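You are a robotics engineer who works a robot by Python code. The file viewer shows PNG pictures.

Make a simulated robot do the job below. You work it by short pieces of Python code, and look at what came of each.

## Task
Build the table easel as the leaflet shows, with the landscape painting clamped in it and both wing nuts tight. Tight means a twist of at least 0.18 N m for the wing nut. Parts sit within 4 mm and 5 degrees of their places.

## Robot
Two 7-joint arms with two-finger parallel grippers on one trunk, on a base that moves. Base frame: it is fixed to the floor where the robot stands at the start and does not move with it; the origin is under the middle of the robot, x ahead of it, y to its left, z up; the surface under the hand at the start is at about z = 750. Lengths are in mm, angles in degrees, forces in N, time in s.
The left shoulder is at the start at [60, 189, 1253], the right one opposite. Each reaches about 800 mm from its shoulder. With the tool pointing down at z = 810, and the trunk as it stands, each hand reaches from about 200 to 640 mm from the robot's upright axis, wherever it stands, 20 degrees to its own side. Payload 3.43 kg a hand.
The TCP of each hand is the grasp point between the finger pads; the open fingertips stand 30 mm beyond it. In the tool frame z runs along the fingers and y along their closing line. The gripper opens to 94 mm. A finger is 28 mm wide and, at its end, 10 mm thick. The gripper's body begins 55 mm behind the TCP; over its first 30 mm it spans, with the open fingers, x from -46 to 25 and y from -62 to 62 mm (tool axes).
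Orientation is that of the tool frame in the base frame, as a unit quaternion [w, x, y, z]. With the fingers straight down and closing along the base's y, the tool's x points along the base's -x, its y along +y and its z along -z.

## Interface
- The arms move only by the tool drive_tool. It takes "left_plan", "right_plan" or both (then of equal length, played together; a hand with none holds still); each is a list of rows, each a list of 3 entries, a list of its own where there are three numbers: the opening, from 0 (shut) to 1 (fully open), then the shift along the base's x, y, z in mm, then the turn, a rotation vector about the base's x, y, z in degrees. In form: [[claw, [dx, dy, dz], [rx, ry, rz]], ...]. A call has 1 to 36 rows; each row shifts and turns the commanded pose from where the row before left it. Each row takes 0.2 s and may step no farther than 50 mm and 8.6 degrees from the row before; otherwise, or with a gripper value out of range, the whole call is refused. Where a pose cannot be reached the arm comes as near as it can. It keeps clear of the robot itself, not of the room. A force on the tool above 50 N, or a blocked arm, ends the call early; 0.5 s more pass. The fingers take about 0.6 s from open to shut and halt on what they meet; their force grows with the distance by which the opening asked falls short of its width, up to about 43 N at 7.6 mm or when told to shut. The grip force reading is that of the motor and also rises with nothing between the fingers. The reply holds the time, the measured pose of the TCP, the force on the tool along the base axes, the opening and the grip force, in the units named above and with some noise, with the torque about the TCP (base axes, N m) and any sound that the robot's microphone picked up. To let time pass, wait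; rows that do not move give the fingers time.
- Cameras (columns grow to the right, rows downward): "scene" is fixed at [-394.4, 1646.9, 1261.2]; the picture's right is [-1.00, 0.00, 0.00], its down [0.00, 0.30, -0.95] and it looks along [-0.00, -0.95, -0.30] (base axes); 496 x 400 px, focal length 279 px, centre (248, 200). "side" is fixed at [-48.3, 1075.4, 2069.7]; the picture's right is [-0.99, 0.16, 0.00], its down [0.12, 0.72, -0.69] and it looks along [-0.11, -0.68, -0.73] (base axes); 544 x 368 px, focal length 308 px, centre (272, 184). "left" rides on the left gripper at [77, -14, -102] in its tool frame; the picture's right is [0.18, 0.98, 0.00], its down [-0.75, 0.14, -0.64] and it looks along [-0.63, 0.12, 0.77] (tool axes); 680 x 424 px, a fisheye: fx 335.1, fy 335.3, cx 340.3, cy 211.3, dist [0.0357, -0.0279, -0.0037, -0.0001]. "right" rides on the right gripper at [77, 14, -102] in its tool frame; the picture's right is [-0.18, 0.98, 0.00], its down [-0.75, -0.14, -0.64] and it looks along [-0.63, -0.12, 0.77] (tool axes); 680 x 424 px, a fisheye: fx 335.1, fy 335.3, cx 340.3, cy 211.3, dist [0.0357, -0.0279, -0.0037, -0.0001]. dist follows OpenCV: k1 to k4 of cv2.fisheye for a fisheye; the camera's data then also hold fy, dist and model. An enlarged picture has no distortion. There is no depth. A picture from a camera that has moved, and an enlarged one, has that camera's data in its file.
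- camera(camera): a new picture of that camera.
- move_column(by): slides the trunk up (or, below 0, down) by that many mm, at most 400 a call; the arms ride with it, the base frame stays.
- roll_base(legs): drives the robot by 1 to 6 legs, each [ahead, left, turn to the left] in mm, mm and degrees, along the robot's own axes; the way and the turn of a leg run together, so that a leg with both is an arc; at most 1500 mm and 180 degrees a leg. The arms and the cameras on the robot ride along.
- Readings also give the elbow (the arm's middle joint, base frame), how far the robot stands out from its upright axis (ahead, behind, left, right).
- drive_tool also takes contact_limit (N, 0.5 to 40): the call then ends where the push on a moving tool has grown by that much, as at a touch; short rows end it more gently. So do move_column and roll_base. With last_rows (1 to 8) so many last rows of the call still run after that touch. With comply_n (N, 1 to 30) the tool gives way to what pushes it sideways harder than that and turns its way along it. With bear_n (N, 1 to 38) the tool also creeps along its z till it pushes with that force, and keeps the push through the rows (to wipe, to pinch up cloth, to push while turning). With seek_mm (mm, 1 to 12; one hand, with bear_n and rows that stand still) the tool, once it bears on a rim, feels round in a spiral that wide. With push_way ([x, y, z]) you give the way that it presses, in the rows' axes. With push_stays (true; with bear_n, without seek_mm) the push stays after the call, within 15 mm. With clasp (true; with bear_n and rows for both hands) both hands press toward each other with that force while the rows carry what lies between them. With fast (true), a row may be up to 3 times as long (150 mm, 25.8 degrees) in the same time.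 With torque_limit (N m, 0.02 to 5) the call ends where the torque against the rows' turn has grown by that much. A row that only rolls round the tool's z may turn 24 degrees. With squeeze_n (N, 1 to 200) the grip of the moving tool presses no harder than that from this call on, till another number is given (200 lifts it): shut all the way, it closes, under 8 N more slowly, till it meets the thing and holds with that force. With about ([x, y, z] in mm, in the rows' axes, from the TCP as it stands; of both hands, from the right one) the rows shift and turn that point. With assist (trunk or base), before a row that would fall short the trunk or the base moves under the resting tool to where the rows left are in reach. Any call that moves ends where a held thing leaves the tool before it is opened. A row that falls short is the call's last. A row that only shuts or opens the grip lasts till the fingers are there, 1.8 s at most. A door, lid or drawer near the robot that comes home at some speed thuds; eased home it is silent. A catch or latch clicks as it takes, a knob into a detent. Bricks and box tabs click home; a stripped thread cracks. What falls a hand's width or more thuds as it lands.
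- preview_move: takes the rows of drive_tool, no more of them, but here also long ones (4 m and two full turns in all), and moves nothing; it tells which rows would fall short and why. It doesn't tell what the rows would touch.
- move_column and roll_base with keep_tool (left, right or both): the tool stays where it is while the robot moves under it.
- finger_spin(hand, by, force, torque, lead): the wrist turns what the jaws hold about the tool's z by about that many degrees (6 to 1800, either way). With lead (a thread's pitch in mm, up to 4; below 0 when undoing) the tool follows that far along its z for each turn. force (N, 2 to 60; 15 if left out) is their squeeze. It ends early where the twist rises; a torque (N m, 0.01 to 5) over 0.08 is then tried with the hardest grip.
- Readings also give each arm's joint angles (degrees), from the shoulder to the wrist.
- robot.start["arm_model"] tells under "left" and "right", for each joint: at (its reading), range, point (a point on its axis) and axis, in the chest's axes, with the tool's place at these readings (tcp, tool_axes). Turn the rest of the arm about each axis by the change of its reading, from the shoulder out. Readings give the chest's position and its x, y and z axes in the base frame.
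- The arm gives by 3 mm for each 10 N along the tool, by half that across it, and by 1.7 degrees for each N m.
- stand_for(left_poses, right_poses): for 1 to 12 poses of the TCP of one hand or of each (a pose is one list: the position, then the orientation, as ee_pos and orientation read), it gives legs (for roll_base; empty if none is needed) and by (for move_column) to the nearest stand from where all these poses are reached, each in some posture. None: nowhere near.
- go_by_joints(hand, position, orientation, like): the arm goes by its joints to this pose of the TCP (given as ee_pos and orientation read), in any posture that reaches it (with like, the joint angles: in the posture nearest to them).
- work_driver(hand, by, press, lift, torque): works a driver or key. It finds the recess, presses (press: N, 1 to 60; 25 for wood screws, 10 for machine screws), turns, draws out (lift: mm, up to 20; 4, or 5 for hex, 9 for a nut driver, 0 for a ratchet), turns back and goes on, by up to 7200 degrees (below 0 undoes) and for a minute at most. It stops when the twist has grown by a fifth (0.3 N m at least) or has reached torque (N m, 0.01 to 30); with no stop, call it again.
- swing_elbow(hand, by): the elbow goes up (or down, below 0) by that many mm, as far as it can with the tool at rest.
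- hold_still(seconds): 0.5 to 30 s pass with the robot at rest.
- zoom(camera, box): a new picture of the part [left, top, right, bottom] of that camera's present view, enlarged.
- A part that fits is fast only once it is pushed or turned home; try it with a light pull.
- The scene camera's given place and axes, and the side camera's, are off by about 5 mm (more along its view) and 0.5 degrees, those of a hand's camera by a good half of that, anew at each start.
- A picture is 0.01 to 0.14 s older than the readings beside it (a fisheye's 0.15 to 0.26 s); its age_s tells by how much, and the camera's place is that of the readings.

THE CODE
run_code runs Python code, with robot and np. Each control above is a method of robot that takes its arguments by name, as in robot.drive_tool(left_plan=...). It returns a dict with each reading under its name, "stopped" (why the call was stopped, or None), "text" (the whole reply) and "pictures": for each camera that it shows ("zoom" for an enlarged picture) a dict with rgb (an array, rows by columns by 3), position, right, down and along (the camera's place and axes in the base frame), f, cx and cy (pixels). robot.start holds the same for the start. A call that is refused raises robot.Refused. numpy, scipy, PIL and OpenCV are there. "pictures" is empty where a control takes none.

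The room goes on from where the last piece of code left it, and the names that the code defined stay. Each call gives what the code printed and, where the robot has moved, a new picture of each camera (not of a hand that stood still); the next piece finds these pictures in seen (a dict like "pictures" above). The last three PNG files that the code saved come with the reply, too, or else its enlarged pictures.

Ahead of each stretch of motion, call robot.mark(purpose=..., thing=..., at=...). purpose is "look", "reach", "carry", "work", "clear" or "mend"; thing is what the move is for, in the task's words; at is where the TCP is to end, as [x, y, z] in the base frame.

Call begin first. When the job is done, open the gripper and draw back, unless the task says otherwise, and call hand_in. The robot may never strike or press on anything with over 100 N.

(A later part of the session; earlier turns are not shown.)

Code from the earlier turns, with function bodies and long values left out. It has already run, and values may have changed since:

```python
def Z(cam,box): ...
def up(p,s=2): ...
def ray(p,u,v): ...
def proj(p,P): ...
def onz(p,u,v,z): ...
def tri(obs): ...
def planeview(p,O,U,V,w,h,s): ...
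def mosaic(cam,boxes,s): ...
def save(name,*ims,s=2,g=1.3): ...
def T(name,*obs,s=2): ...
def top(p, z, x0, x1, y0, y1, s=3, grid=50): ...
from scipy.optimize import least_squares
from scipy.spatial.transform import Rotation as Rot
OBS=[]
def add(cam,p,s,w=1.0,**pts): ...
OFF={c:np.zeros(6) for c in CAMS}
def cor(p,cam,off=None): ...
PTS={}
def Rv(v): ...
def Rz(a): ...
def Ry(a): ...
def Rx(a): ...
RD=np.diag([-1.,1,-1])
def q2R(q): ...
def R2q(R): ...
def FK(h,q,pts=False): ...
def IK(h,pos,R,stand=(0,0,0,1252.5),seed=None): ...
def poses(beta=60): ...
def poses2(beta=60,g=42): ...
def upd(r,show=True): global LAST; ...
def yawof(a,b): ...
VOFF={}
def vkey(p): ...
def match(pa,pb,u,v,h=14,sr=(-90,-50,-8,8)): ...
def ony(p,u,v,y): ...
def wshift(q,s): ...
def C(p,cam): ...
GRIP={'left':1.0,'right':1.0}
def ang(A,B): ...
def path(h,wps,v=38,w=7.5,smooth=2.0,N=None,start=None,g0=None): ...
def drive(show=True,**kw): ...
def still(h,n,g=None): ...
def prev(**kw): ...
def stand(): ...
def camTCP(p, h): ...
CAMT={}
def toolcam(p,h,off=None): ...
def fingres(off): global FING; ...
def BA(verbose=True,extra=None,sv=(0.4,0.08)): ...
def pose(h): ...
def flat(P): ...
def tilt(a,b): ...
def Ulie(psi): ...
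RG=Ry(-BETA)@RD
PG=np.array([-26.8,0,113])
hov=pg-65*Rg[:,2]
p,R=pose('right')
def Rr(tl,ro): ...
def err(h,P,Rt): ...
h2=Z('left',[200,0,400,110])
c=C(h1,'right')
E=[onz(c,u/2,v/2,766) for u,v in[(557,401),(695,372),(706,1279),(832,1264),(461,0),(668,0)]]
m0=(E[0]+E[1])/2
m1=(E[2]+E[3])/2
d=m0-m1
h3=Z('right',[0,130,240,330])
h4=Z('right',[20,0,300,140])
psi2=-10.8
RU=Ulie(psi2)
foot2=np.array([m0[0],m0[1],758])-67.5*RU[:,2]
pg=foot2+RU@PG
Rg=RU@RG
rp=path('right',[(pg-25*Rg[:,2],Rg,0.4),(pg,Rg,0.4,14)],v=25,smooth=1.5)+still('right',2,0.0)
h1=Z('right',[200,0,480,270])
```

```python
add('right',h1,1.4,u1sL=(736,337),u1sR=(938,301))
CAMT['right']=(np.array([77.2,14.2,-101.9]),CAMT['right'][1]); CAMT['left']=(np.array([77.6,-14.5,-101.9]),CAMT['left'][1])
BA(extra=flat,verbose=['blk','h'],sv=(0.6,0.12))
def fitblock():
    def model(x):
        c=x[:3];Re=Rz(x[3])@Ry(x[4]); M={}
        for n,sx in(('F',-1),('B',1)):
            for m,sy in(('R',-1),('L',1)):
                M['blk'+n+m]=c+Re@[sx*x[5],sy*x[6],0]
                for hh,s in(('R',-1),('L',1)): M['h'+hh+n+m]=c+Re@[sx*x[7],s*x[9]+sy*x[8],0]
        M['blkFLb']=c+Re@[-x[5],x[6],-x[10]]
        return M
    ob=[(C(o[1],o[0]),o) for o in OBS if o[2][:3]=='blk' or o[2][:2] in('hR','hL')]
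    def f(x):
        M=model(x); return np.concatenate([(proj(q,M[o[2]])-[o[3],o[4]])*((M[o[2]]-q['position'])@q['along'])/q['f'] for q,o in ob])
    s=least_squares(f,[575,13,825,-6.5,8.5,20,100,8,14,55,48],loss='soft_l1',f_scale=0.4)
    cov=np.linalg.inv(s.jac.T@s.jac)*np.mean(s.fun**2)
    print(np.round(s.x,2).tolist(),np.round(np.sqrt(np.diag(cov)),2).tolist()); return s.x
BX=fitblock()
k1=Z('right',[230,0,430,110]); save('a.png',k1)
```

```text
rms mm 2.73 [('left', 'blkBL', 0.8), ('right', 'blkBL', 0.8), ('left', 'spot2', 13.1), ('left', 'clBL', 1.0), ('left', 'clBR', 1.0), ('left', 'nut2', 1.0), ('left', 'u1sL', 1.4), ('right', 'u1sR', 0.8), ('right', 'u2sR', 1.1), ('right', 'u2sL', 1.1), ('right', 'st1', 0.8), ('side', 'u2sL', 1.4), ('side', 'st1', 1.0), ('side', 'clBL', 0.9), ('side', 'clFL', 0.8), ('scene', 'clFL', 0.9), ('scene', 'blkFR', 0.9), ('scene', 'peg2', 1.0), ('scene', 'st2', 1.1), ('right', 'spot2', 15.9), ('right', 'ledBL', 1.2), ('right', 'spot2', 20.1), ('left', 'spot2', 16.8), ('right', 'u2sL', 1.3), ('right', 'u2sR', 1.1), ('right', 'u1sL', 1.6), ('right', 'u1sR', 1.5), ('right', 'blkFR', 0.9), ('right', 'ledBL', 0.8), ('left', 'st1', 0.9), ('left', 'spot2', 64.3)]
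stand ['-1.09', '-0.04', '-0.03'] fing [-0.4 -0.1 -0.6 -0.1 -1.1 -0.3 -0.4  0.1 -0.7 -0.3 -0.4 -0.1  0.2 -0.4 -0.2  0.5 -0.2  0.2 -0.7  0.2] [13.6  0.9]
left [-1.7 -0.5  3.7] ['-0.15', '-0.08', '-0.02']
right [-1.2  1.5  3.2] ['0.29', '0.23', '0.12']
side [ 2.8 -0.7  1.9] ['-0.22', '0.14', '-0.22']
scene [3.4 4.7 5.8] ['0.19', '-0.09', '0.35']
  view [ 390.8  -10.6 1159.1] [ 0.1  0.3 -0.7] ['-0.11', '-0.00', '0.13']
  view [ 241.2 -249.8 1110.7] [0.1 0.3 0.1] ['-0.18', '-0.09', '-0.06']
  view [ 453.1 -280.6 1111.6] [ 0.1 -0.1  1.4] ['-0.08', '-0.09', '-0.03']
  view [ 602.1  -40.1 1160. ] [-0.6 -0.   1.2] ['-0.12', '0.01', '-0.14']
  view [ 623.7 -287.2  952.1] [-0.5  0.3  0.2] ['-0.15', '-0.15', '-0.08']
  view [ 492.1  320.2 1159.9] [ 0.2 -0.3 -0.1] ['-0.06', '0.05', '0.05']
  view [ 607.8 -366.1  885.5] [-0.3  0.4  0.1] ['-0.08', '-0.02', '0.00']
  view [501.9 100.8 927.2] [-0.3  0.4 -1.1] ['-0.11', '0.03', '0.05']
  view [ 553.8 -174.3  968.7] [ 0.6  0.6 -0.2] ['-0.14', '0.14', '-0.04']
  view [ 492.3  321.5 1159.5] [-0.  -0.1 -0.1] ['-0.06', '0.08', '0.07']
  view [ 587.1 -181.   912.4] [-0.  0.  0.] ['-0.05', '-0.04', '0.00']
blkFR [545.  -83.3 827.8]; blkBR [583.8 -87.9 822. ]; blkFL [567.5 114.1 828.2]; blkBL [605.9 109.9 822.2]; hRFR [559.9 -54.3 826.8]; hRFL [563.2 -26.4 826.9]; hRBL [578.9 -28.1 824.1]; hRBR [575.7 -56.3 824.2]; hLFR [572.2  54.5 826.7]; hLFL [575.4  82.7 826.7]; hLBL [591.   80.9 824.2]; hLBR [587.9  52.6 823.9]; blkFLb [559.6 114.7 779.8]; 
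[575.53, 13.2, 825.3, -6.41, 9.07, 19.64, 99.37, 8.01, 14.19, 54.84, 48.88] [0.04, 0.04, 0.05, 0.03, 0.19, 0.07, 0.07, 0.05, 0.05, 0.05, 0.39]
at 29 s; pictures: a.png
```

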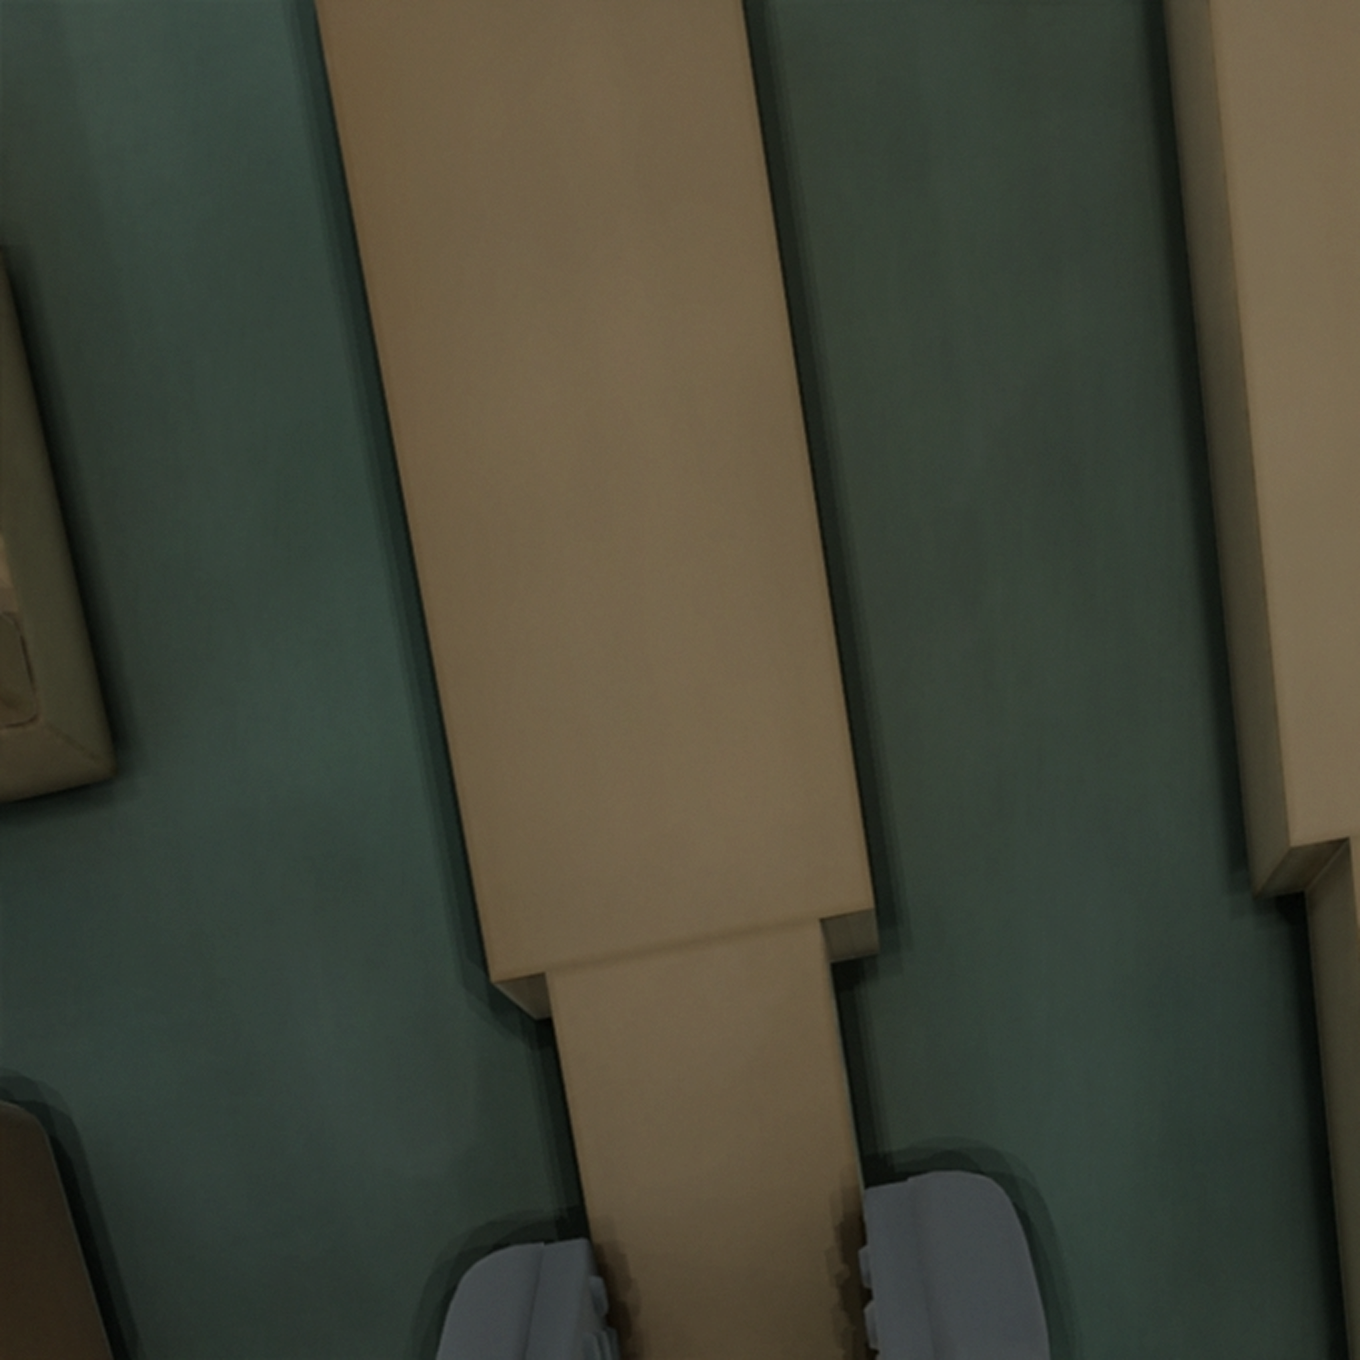

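```python
OBS[:]=[o for o in OBS if not(o[2]=='spot2' and o[1] is h2) and not(o[2][:2] in('u1','u2','st') and vkey(o[1])[:3] in[(553.8,-174.3,968.7),(587.1,-181.0,912.4),(492.3,321.5,1159.5)])]
BA(extra=flat,verbose=False,sv=(0.6,0.12)); BX=fitblock()
RE=Rz(BX[3])@Ry(9.0); SM=BX[:3].copy(); SL=SM+RE@[0,55,0]; SR=SM-RE@[0,55,0]
c=cor(k1,'right'); p,R=pose('right')
E=[onz(c,u/2,v/2,766) for u,v in[(490,981),(874,908),(313,0),(741,0)]]; print(E,np.linalg.norm(E[0]-E[1]))
d1=E[2]-E[0]; d2=E[3]-E[1]; ps=np.degrees((np.arctan2(d1[1],d1[0])+np.arctan2(d2[1],d2[0]))/2); print(ps)
RU=Ulie(ps); sh=(E[0]+E[1])/2-[0,0,8]
# upright in the tool frame: foot end and axes
UF=R.T@(sh-67.5*RU[:,2]-p); UR=R.T@RU; print(UF,np.degrees(Rot.from_matrix(UR@RG).as_rotvec()),UR.T@(-UF))
def toolfor(Pobj,Robj,F,Rr_): Rt=Robj@Rr_.T; return Pobj-Rt@F,Rt
ph,Rh=toolfor(SL+RE@[0,0,8],RE,UF,UR); print(ph,IK('right',ph,Rh,stand()))
def Rc(yaw,tl,ro): return Rz(yaw)@Ry(-tl)@Rz(ro)@RD
wps=[(p+[-8,0,60],R,0,25),([560,-160,915],Rc(-10,32,150)),([555,-120,965],Rc(-9,38,90)),([560,-10,985],Rc(-7,47,30)),(ph+RE@[0,0,35],Rh),(ph,Rh,0,15)]
rp=path('right',wps,w=8.3,smooth=2.0); print(len(rp))
def sweep(h,rows,pts):
    p,R=pose(h); out=[]
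    for g,dp,dr in rows:
        p=p+dp; R=Rv(dr)@R; out.append(np.concatenate([p+R@np.array(a) for a in pts]))
    return np.array(out)
print(np.round(sweep('right',rp,[UF,UF+UR[:,2]*293,[77,14,-102],[0,0,-205]])[::2]))
print(robot.preview_move(right_plan=rp)['text'])
```

```text
rms mm 0.27 [('right', 'peg1', 0.9), ('right', 'blkBL', 0.8), ('right', 'st1', 1.0), ('right', 'st2', 0.8), ('side', 'pTLF', 0.9), ('side', 'nut2', 1.1), ('side', 'clBL', 1.0), ('side', 'clFL', 0.9), ('scene', 'clFL', 0.8), ('scene', 'peg2', 1.1), ('right', 'ledBL', 1.7)]
stand ['-0.34', '-0.25', '0.03'] fing [-0.1  0.  -0.3  0.1 -0.6 -0.2 -0.1  0.2 -0.2 -0.2 -0.   0.1  0.8 -0.2  0.1  0.2  0.2 -0.  -0.2 -0. ] [13.6  0.8]
left [-2.  -1.2  3.9] ['-0.22', '-0.02', '-0.03']
right [-1.2  0.9  3.4] ['0.21', '0.25', '0.11']
side [ 2.2 -0.5  3.8] ['-0.22', '0.16', '-0.22']
scene [2.6 4.2 7.2] ['0.16', '-0.07', '0.37']
  view [ 390.8  -10.6 1159.1] [ 0.2  0.1 -0.7] ['-0.04', '-0.08', '0.15']
  view [ 241.2 -249.8 1110.7] [-0.   0.3  0.3] ['-0.09', '-0.12', '-0.04']
  view [ 453.1 -280.6 1111.6] [0.2 0.4 2.2] ['-0.01', '-0.05', '-0.04']
  view [ 602.1  -40.1 1160. ] [-0.5  0.4  1.7] ['-0.05', '0.01', '-0.15']
  view [ 623.7 -287.2  952.1] [-0.7  0.2  0.2] ['-0.10', '-0.04', '-0.09']
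  view [ 492.1  320.2 1159.9] [ 0.5 -0.2  0. ] ['0.01', '0.05', '-0.00']
  view [ 607.8 -366.1  885.5] [-0.4  0.3 -0.1] ['-0.02', '0.03', '0.03']
  view [501.9 100.8 927.2] [-0.5  0.6 -0.9] ['-0.04', '0.03', '0.04']
  view [ 553.8 -174.3  968.7] [ 0.9  1.4 -0.2] ['0.00', '0.14', '-0.01']
  view [ 492.3  321.5 1159.5] [ 0.2 -0.3 -0.1] ['-0.00', '0.07', '0.04']

[575.69, 13.24, 824.68, -6.36, 9.13, 19.67, 99.39, 8.02, 14.2, 54.84, 48.77] [0.03, 0.04, 0.04, 0.03, 0.17, 0.06, 0.06, 0.04, 0.04, 0.04, 0.34]
[array([ 621.6, -158.5,  766. ]), array([ 616.2, -185.9,  766. ]), array([ 683.7, -170.4,  766. ]), array([ 672.3, -196.7,  766. ])] 27.923411981257548
-10.837002462176628
[84.5 -0.3 80.3] [-0.   0.2 -0.1] [-27.6   0.2 113.3]
[573.6  69.  948.8] (array([-64.9,  51. ,  30.3,  95.2,  74.1, -50. ,  -4.3]), 3.0525266414905284e-05)
29
[[ 684. -185.  764.  397. -130.  764.  586. -181.  919.  473. -145.  970.]
 [ 679. -186.  805.  392. -128.  805.  580. -181.  959.  467. -145. 1010.]
 [ 671. -200.  847.  397.  -95.  846.  568. -194.  998.  460. -144. 1050.]
 [ 657. -217.  881.  416.  -51.  887.  550. -208. 1028.  454. -141. 1084.]
 [ 642. -224.  893.  444.   -9.  917.  529. -211. 1037.  447. -133. 1099.]
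 [ 624. -224.  898.  478.   24.  950.  508. -208. 1038.  441. -123. 1109.]
 [ 605. -219.  901.  514.   46.  987.  486. -197. 1037.  435. -110. 1119.]
 [ 588. -202.  899.  549.   60. 1025.  466. -176. 1033.  429.  -94. 1126.]
 [ 577. -164.  891.  579.   73. 1062.  452. -137. 1022.  424.  -67. 1127.]
 [ 568. -121.  883.  603.   77. 1096.  441.  -93. 1011.  418.  -38. 1126.]
 [ 564.  -74.  878.  618.   72. 1126.  434.  -43. 1003.  413.   -6. 1125.]
 [ 570.  -16.  872.  629.   67. 1147.  438.   15.  995.  414.   32. 1121.]
 [ 583.   47.  867.  634.   63. 1155.  449.   76.  988.  419.   72. 1113.]
 [ 585.   68.  847.  631.   62. 1136.  450.   97.  967.  417.   87. 1091.]
 [ 583.   68.  833.  629.   63. 1122.  448.   97.  953.  415.   87. 1077.]]
every row is in reach
at 29 s; pictures: scene, side
```

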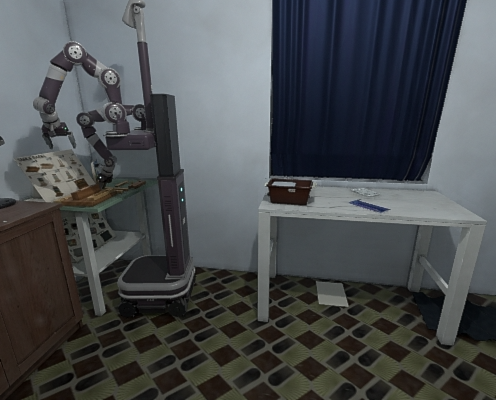

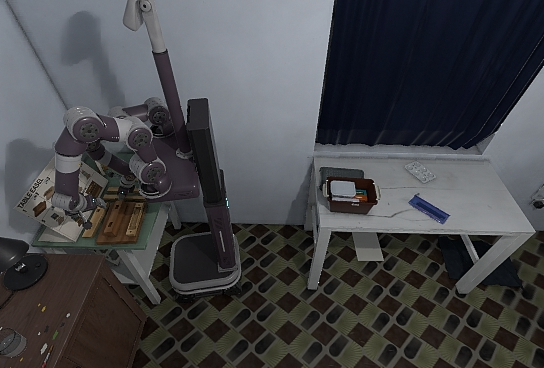

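```python
robot.mark(purpose='carry',thing='upright',at=[float(a) for a in ph-RE@[0,0,53]])
r=drive(right_plan=rp)
err('right',ph,Rh)
def boxat(cam,P,half):
    p=robot.camera(camera=cam)['pictures'][cam]; u,v=proj(C(p,cam),P); W,H=p['rgb'].shape[1],p['rgb'].shape[0]
    return [int(np.clip(u-half,0,W-12)),int(np.clip(v-half,0,H-12)),int(np.clip(u+half,12,W)),int(np.clip(v+half,12,H))]
def ZA(cam,P,half): return Z(cam,boxat(cam,P,half))
m1=Z('right',[200,0,430,110]); m2=ZA('left',SL+[0,0,15],55); save('a.png',m1); save('b.png',m2)
```

```text
time: 35.6
left_ee_pos: [536.5, 209.5, 1114.6]
left_orientation: [0.218, 0.591, 0.758, -0.171]
left_contact_force: [0.0, 0.3, -1.2]
left_torque: [-0.04, 0.01, 0.02]
left_opening: 93.8
left_grasp_force: 0.1
left_joint angles: [33.2, 0.5, 37.9, 114.1, 42.6, 47.9, -143.9]
right_ee_pos: [575.2, 69.2, 947.5]
right_orientation: [0.43, 0.047, 0.901, -0.023]
right_contact_force: [1.0, 0.7, -0.4]
right_torque: [0.04, 0.01, -0.01]
right_opening: 18.6
right_grasp_force: 42.8
right_joint angles: [-65.0, 59.2, 13.2, 106.8, 71.5, -50.9, -0.8]
right joints allow a turn about the tool's z of: [180.0, -170.0]
robot x, y, heading: [211.4, -29.7, -0.1]
chest position: [213.6, -27.8, 1251.0]
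err [-0.6 -1.4  0.4] [0.18, -0.2, -0.32]
at 36 s; pictures: scene, right, side, a.png, b.png
```

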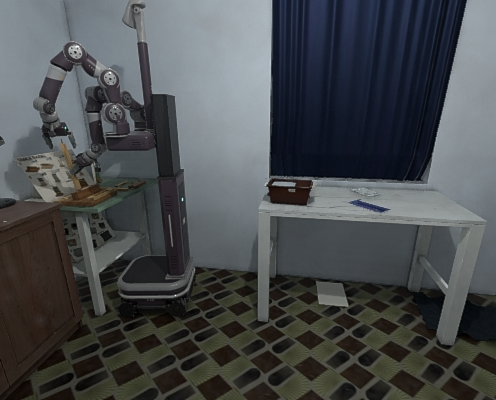

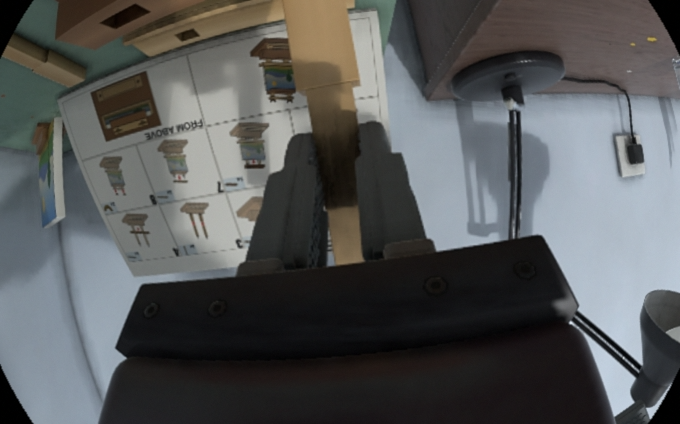

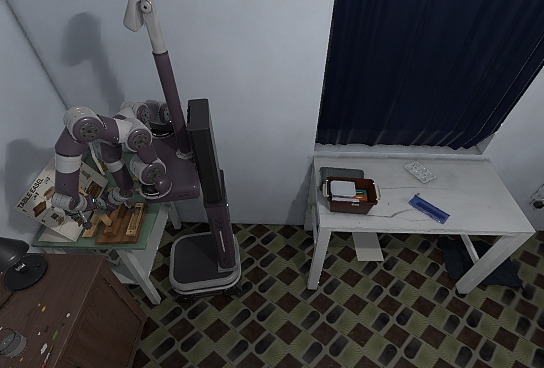

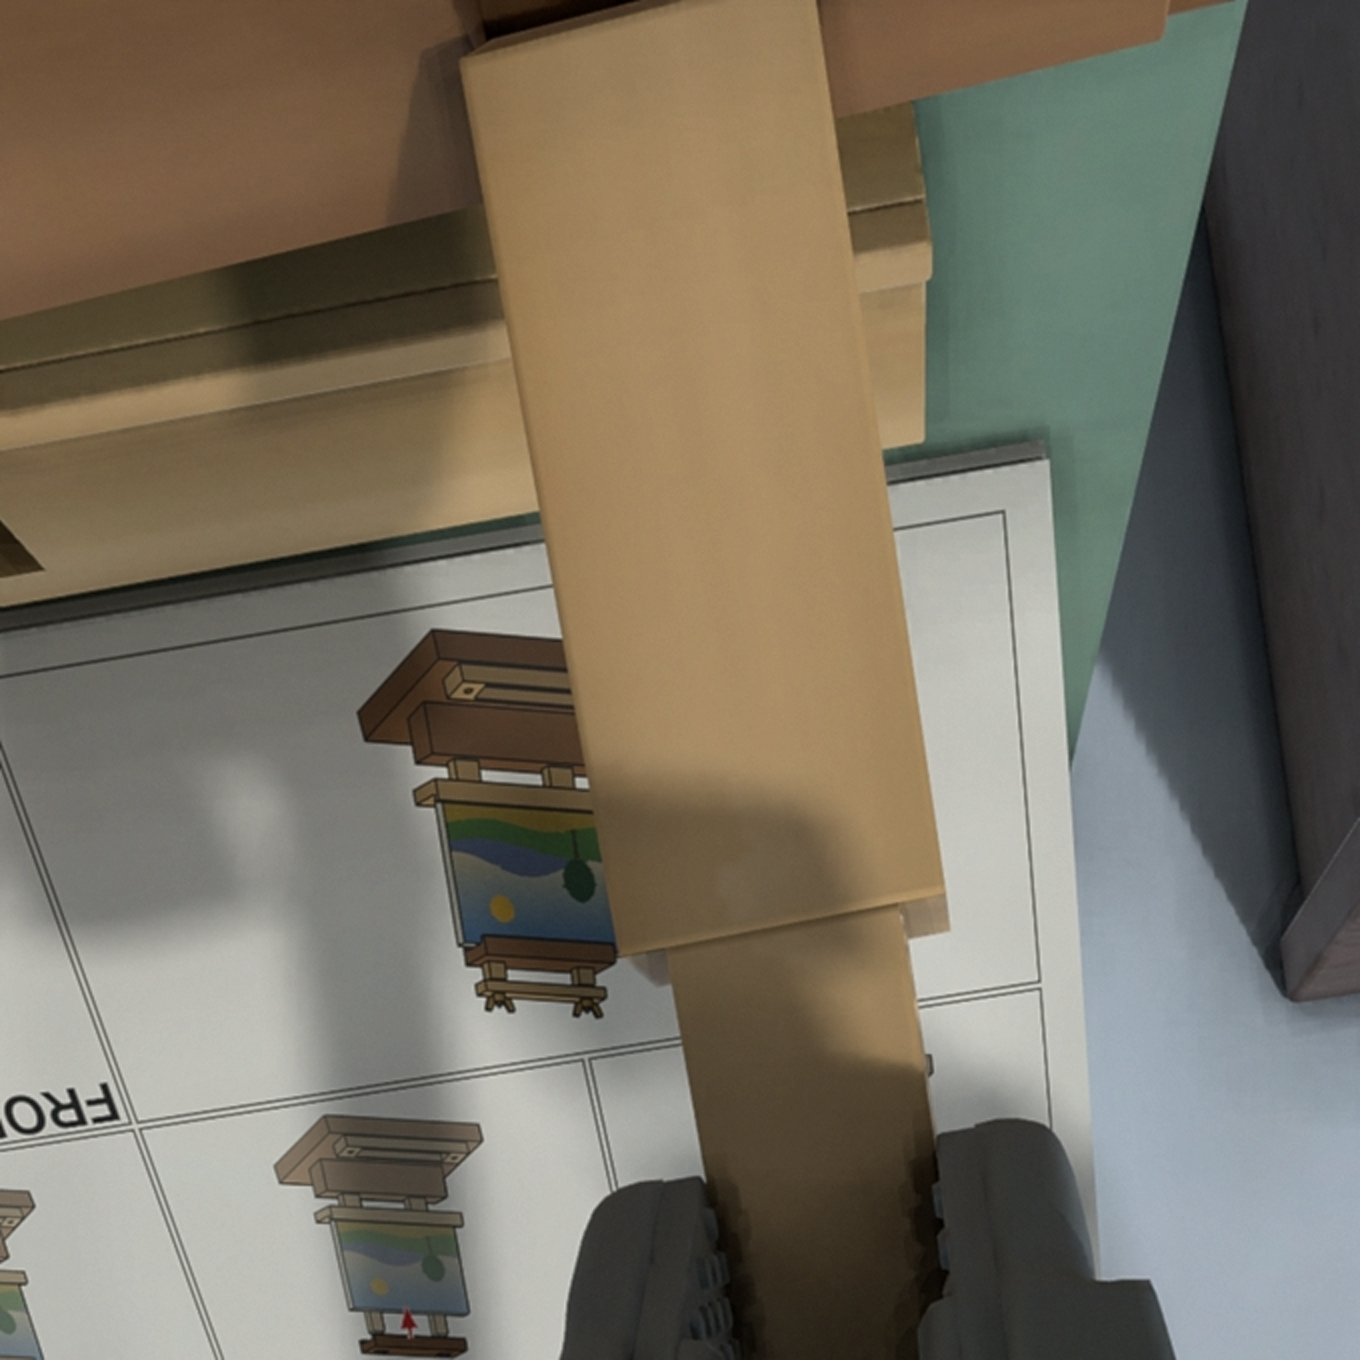

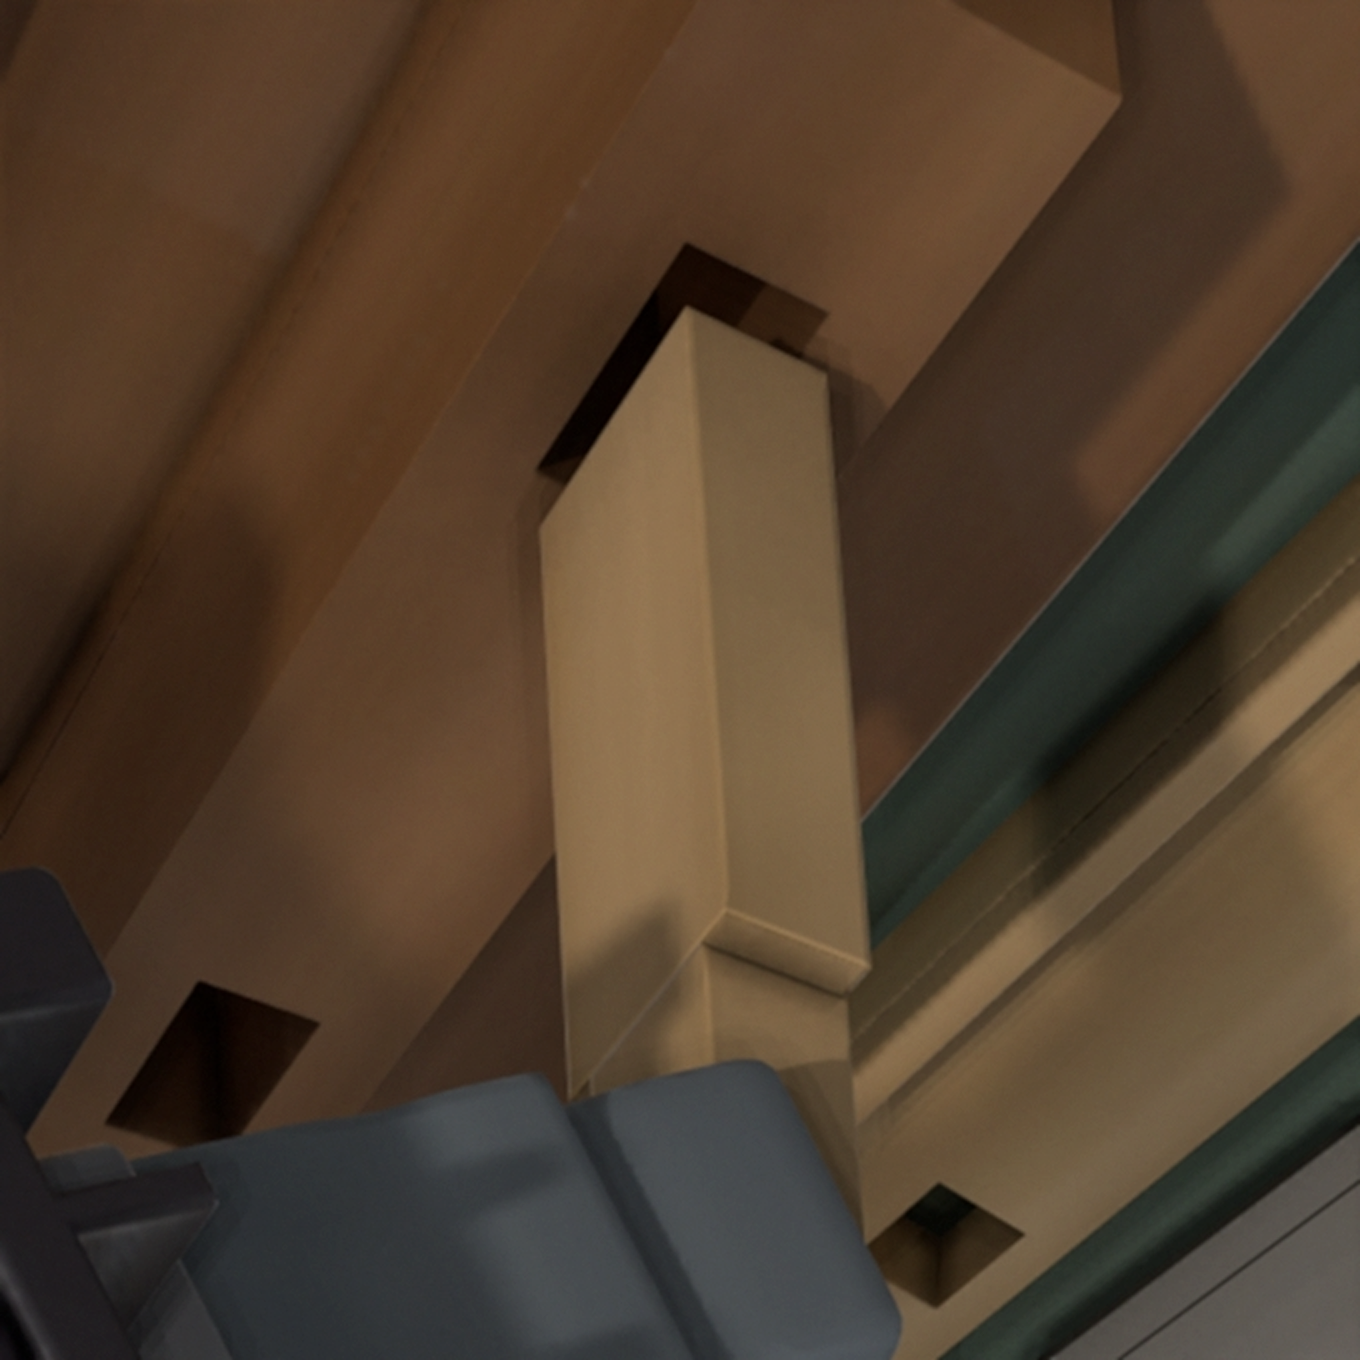

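```python
m1=Z('right',[130,0,430,95]); save('a.png',m1); m3=ZA('left',SL+RE@[0,0,250],70); save('b.png',m3)
```

```text
at 36 s; pictures: a.png, b.png
```

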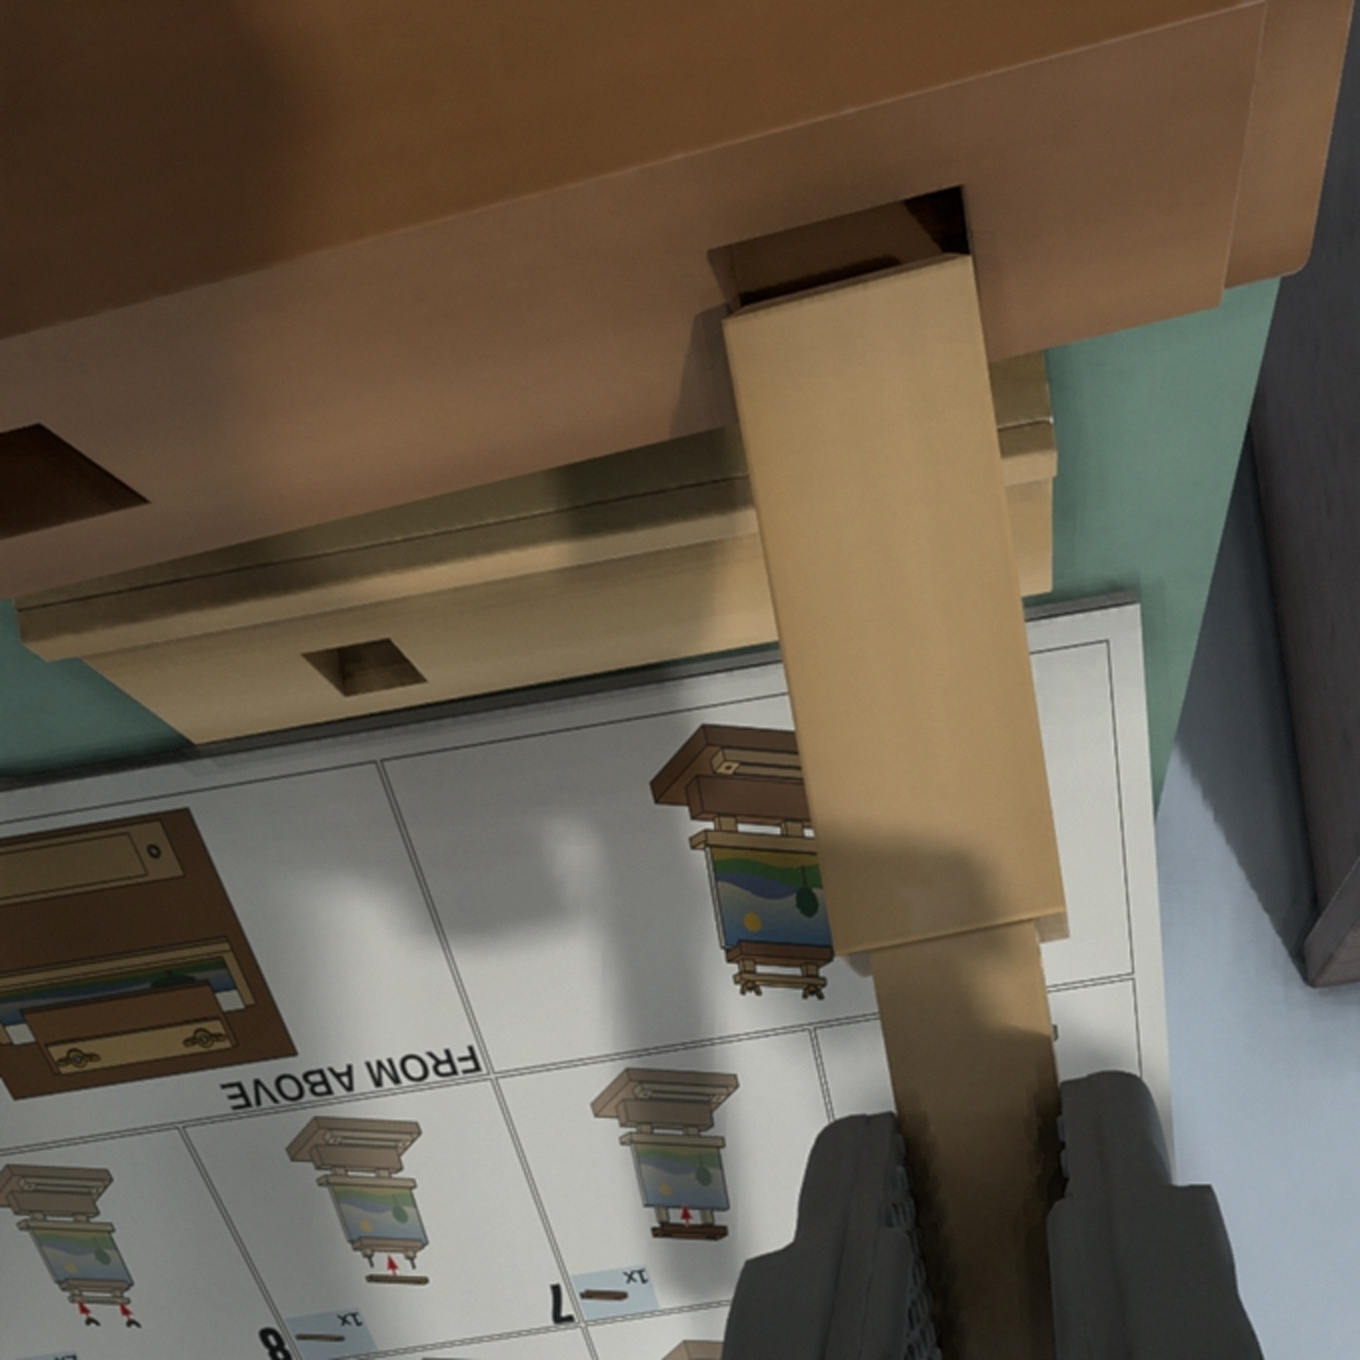

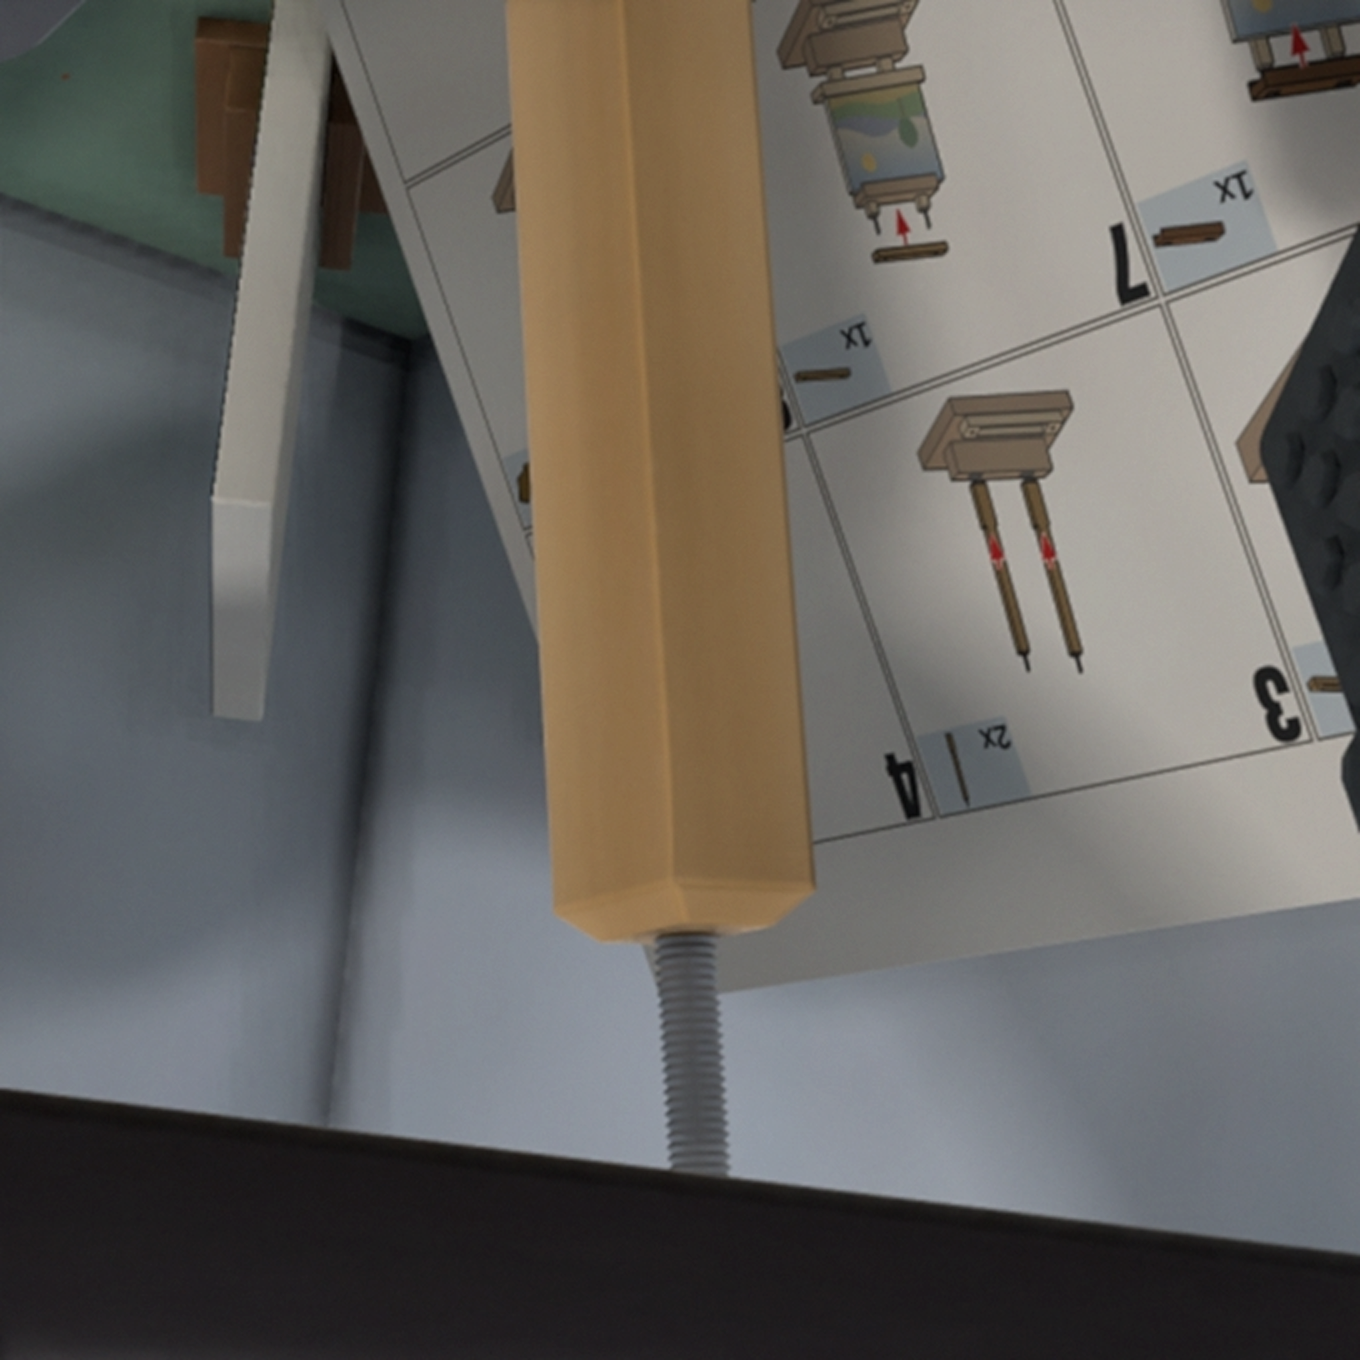

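```python
def blockmodel():
    x=BX; c=x[:3];Re=Rz(x[3])@Ry(x[4]); M={}
    for n,sx in(('F',-1),('B',1)):
        for m,sy in(('R',-1),('L',1)):
            M['blk'+n+m]=c+Re@[sx*x[5],sy*x[6],0]
            for hh,s in(('R',-1),('L',1)): M['h'+hh+n+m]=c+Re@[sx*x[7],s*x[9]+sy*x[8],0]
    return M
def loc(cam,p,s,**pts):
    M=dict(PTS); M.update(blockmodel()); P=np.array([M[n] for n in pts]); uv=np.array(list(pts.values()))/s
    def f(x):
        q=cor(p,cam,OFF[cam]+x); return np.concatenate([((proj(q,P)-uv)*((P-q['position'])@q['along'])[:,None]/q['f']).ravel()/0.2,x/([.7]*3+[.12]*3)])
    r_=least_squares(f,np.zeros(6),loss='soft_l1',f_scale=2); VOFF[vkey(p)]=r_.x
    print(cam,'view',np.round(r_.x,2).tolist(),'max res',round(float(np.abs(r_.fun[:-6]).max()*0.2),2))
def TE(name,O,*obs,s=2):
    X,e=tri([(C(p,cam),u/s,v/s) for cam,p,u,v in obs]); Y=RE.T@(X-O); print(name,Y,np.round(e,1)); return Y
loc('left',m2,2,hLFL=(686,241),hLBL=(830,314),hLFR=(536,468),blkBL=(1123,97),hRFL=(199,980),hRBL=(320,1023),hRFR=(105,1123),lRFL=(940,1182),lRBL=(1026,1235),lRBR=(935,1308))
loc('right',m1,2,hLFR=(707,250),hLFL=(963,184),blkBL=(1221,304),blkFL=(1266,2),hRFL=(38,423),hRBL=(151,502),ledBL=(1051,592),leafBL=(1140,603),lRFL=(389,638),lRBL=(428,681),lRFR=(301,654),lRBR=(346,696))
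TE('sockFL',SL,('left',m2,686,241),('right',m1,963,184));TE('sockFR',SL,('left',m2,536,468),('right',m1,707,250))
TE('fFL',SL,('left',m2,687,306),('right',m1,972,256));TE('fFR',SL,('left',m2,540,529),('right',m1,722,321))
TE('sFL',SL,('left',m2,727,910),('right',m1,1065,908));TE('sFR',SL,('left',m2,570,1100),('right',m1,836,956));TE('sBL',SL,('left',m2,871,967),('right',m1,1069,937))
def onplane(cam,p,u,v,O,ax,val,s=2):
    q=C(p,cam); o=RE.T@(q['position']-O); d=RE.T@ray(q,u/s,v/s); return o+d*(val-o[ax])/d[ax]
print('top',onplane('left',m3,678,882,SL,1,10.8),onplane('left',m3,816,887,SL,1,10.8),onplane('left',m3,554,913,SL,1,-9.2))
p,R=pose('right'); print('pred foot',RE.T@(p+R@UF-SL),np.degrees(Rot.from_matrix(RE.T@R@UR).as_rotvec()))
```

```text
left view [0.24, -0.58, 0.48, 0.01, 0.08, 0.09] max res 0.37
right view [-1.48, -0.62, -1.18, -0.19, 0.05, -0.02] max res 0.31
sockFL [-8.3 14.1  0.2] [0. 0.]
sockFR [ -8.2 -14.3   0.1] [0. 0.]
fFL [-8.4 13.9  7.3] [0.2 0.2]
fFR [ -8.2 -14.2   7.3] [0.3 0.3]
sFL [-8.  13.9 74.2] [0.2 0.2]
sFR [ -8.1 -13.7  74.6] [0. 0.]
sBL [ 7.7 14.1 74.4] [0.1 0.1]
top [ -7.4  10.8 271. ] [  7.9  10.8 270.8] [ -7.8  -9.2 271.1]
pred foot [0.1 1.1 7.6] [-0.2  0.2  0.3]
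at 36 s; pictures: none, as the robot has not moved
```

```python
def lin(h,d,n,g=None,rot=(0,0,0)):
    return [[GRIP[h] if g is None else g,[float(a)/n for a in d],[float(a)/n for a in rot]] for _ in range(n)]
p0,R=pose('right')
r=drive(right_plan=lin('right',RE@[0.1,0,-62],13),contact_limit=12)
p,R=pose('right'); print(RE.T@(p-p0),RE.T@np.array(r['right_contact_force']),RE.T@np.array(r['right_torque'])*100)
m2=ZA('left',SL+[0,0,15],55); save('a.png',m2,Z('right',[200,0,430,200]),s=1.4)
```

```text
time: 38.0
left_ee_pos: [536.6, 209.5, 1114.6]
left_orientation: [0.218, 0.591, 0.758, -0.171]
left_contact_force: [0.2, -0.3, -0.8]
left_torque: [0.04, 0.02, -0.01]
left_opening: 93.8
left_grasp_force: 0.1
left_joint angles: [33.3, 0.6, 37.9, 114.1, 42.6, 47.9, -144.0]
right_ee_pos: [567.5, 69.9, 902.0]
right_orientation: [0.432, 0.048, 0.9, -0.025]
right_contact_force: [0.5, -1.6, 3.2]
right_torque: [-0.17, -0.05, -0.12]
right_opening: 18.6
right_grasp_force: 43.4
right_joint angles: [-66.3, 67.1, 14.4, 100.2, 71.4, -51.8, 1.8]
right hand out of reach, approached as far as the arm can: row 11 (row 11: the arm would meet the robot's body; short by 5.0 mm and 0.0 degrees)
right joints allow a turn about the tool's z of: [10.0, -170.0]
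robot x, y, heading: [211.4, -29.7, -0.1]
chest position: [213.6, -28.1, 1251.1]
[ -0.2   0.3 -47.9] [ 0.2 -1.5  3.3] [-14.3  -6.9 -14.4]
at 38 s; pictures: scene, right, side, a.png
```

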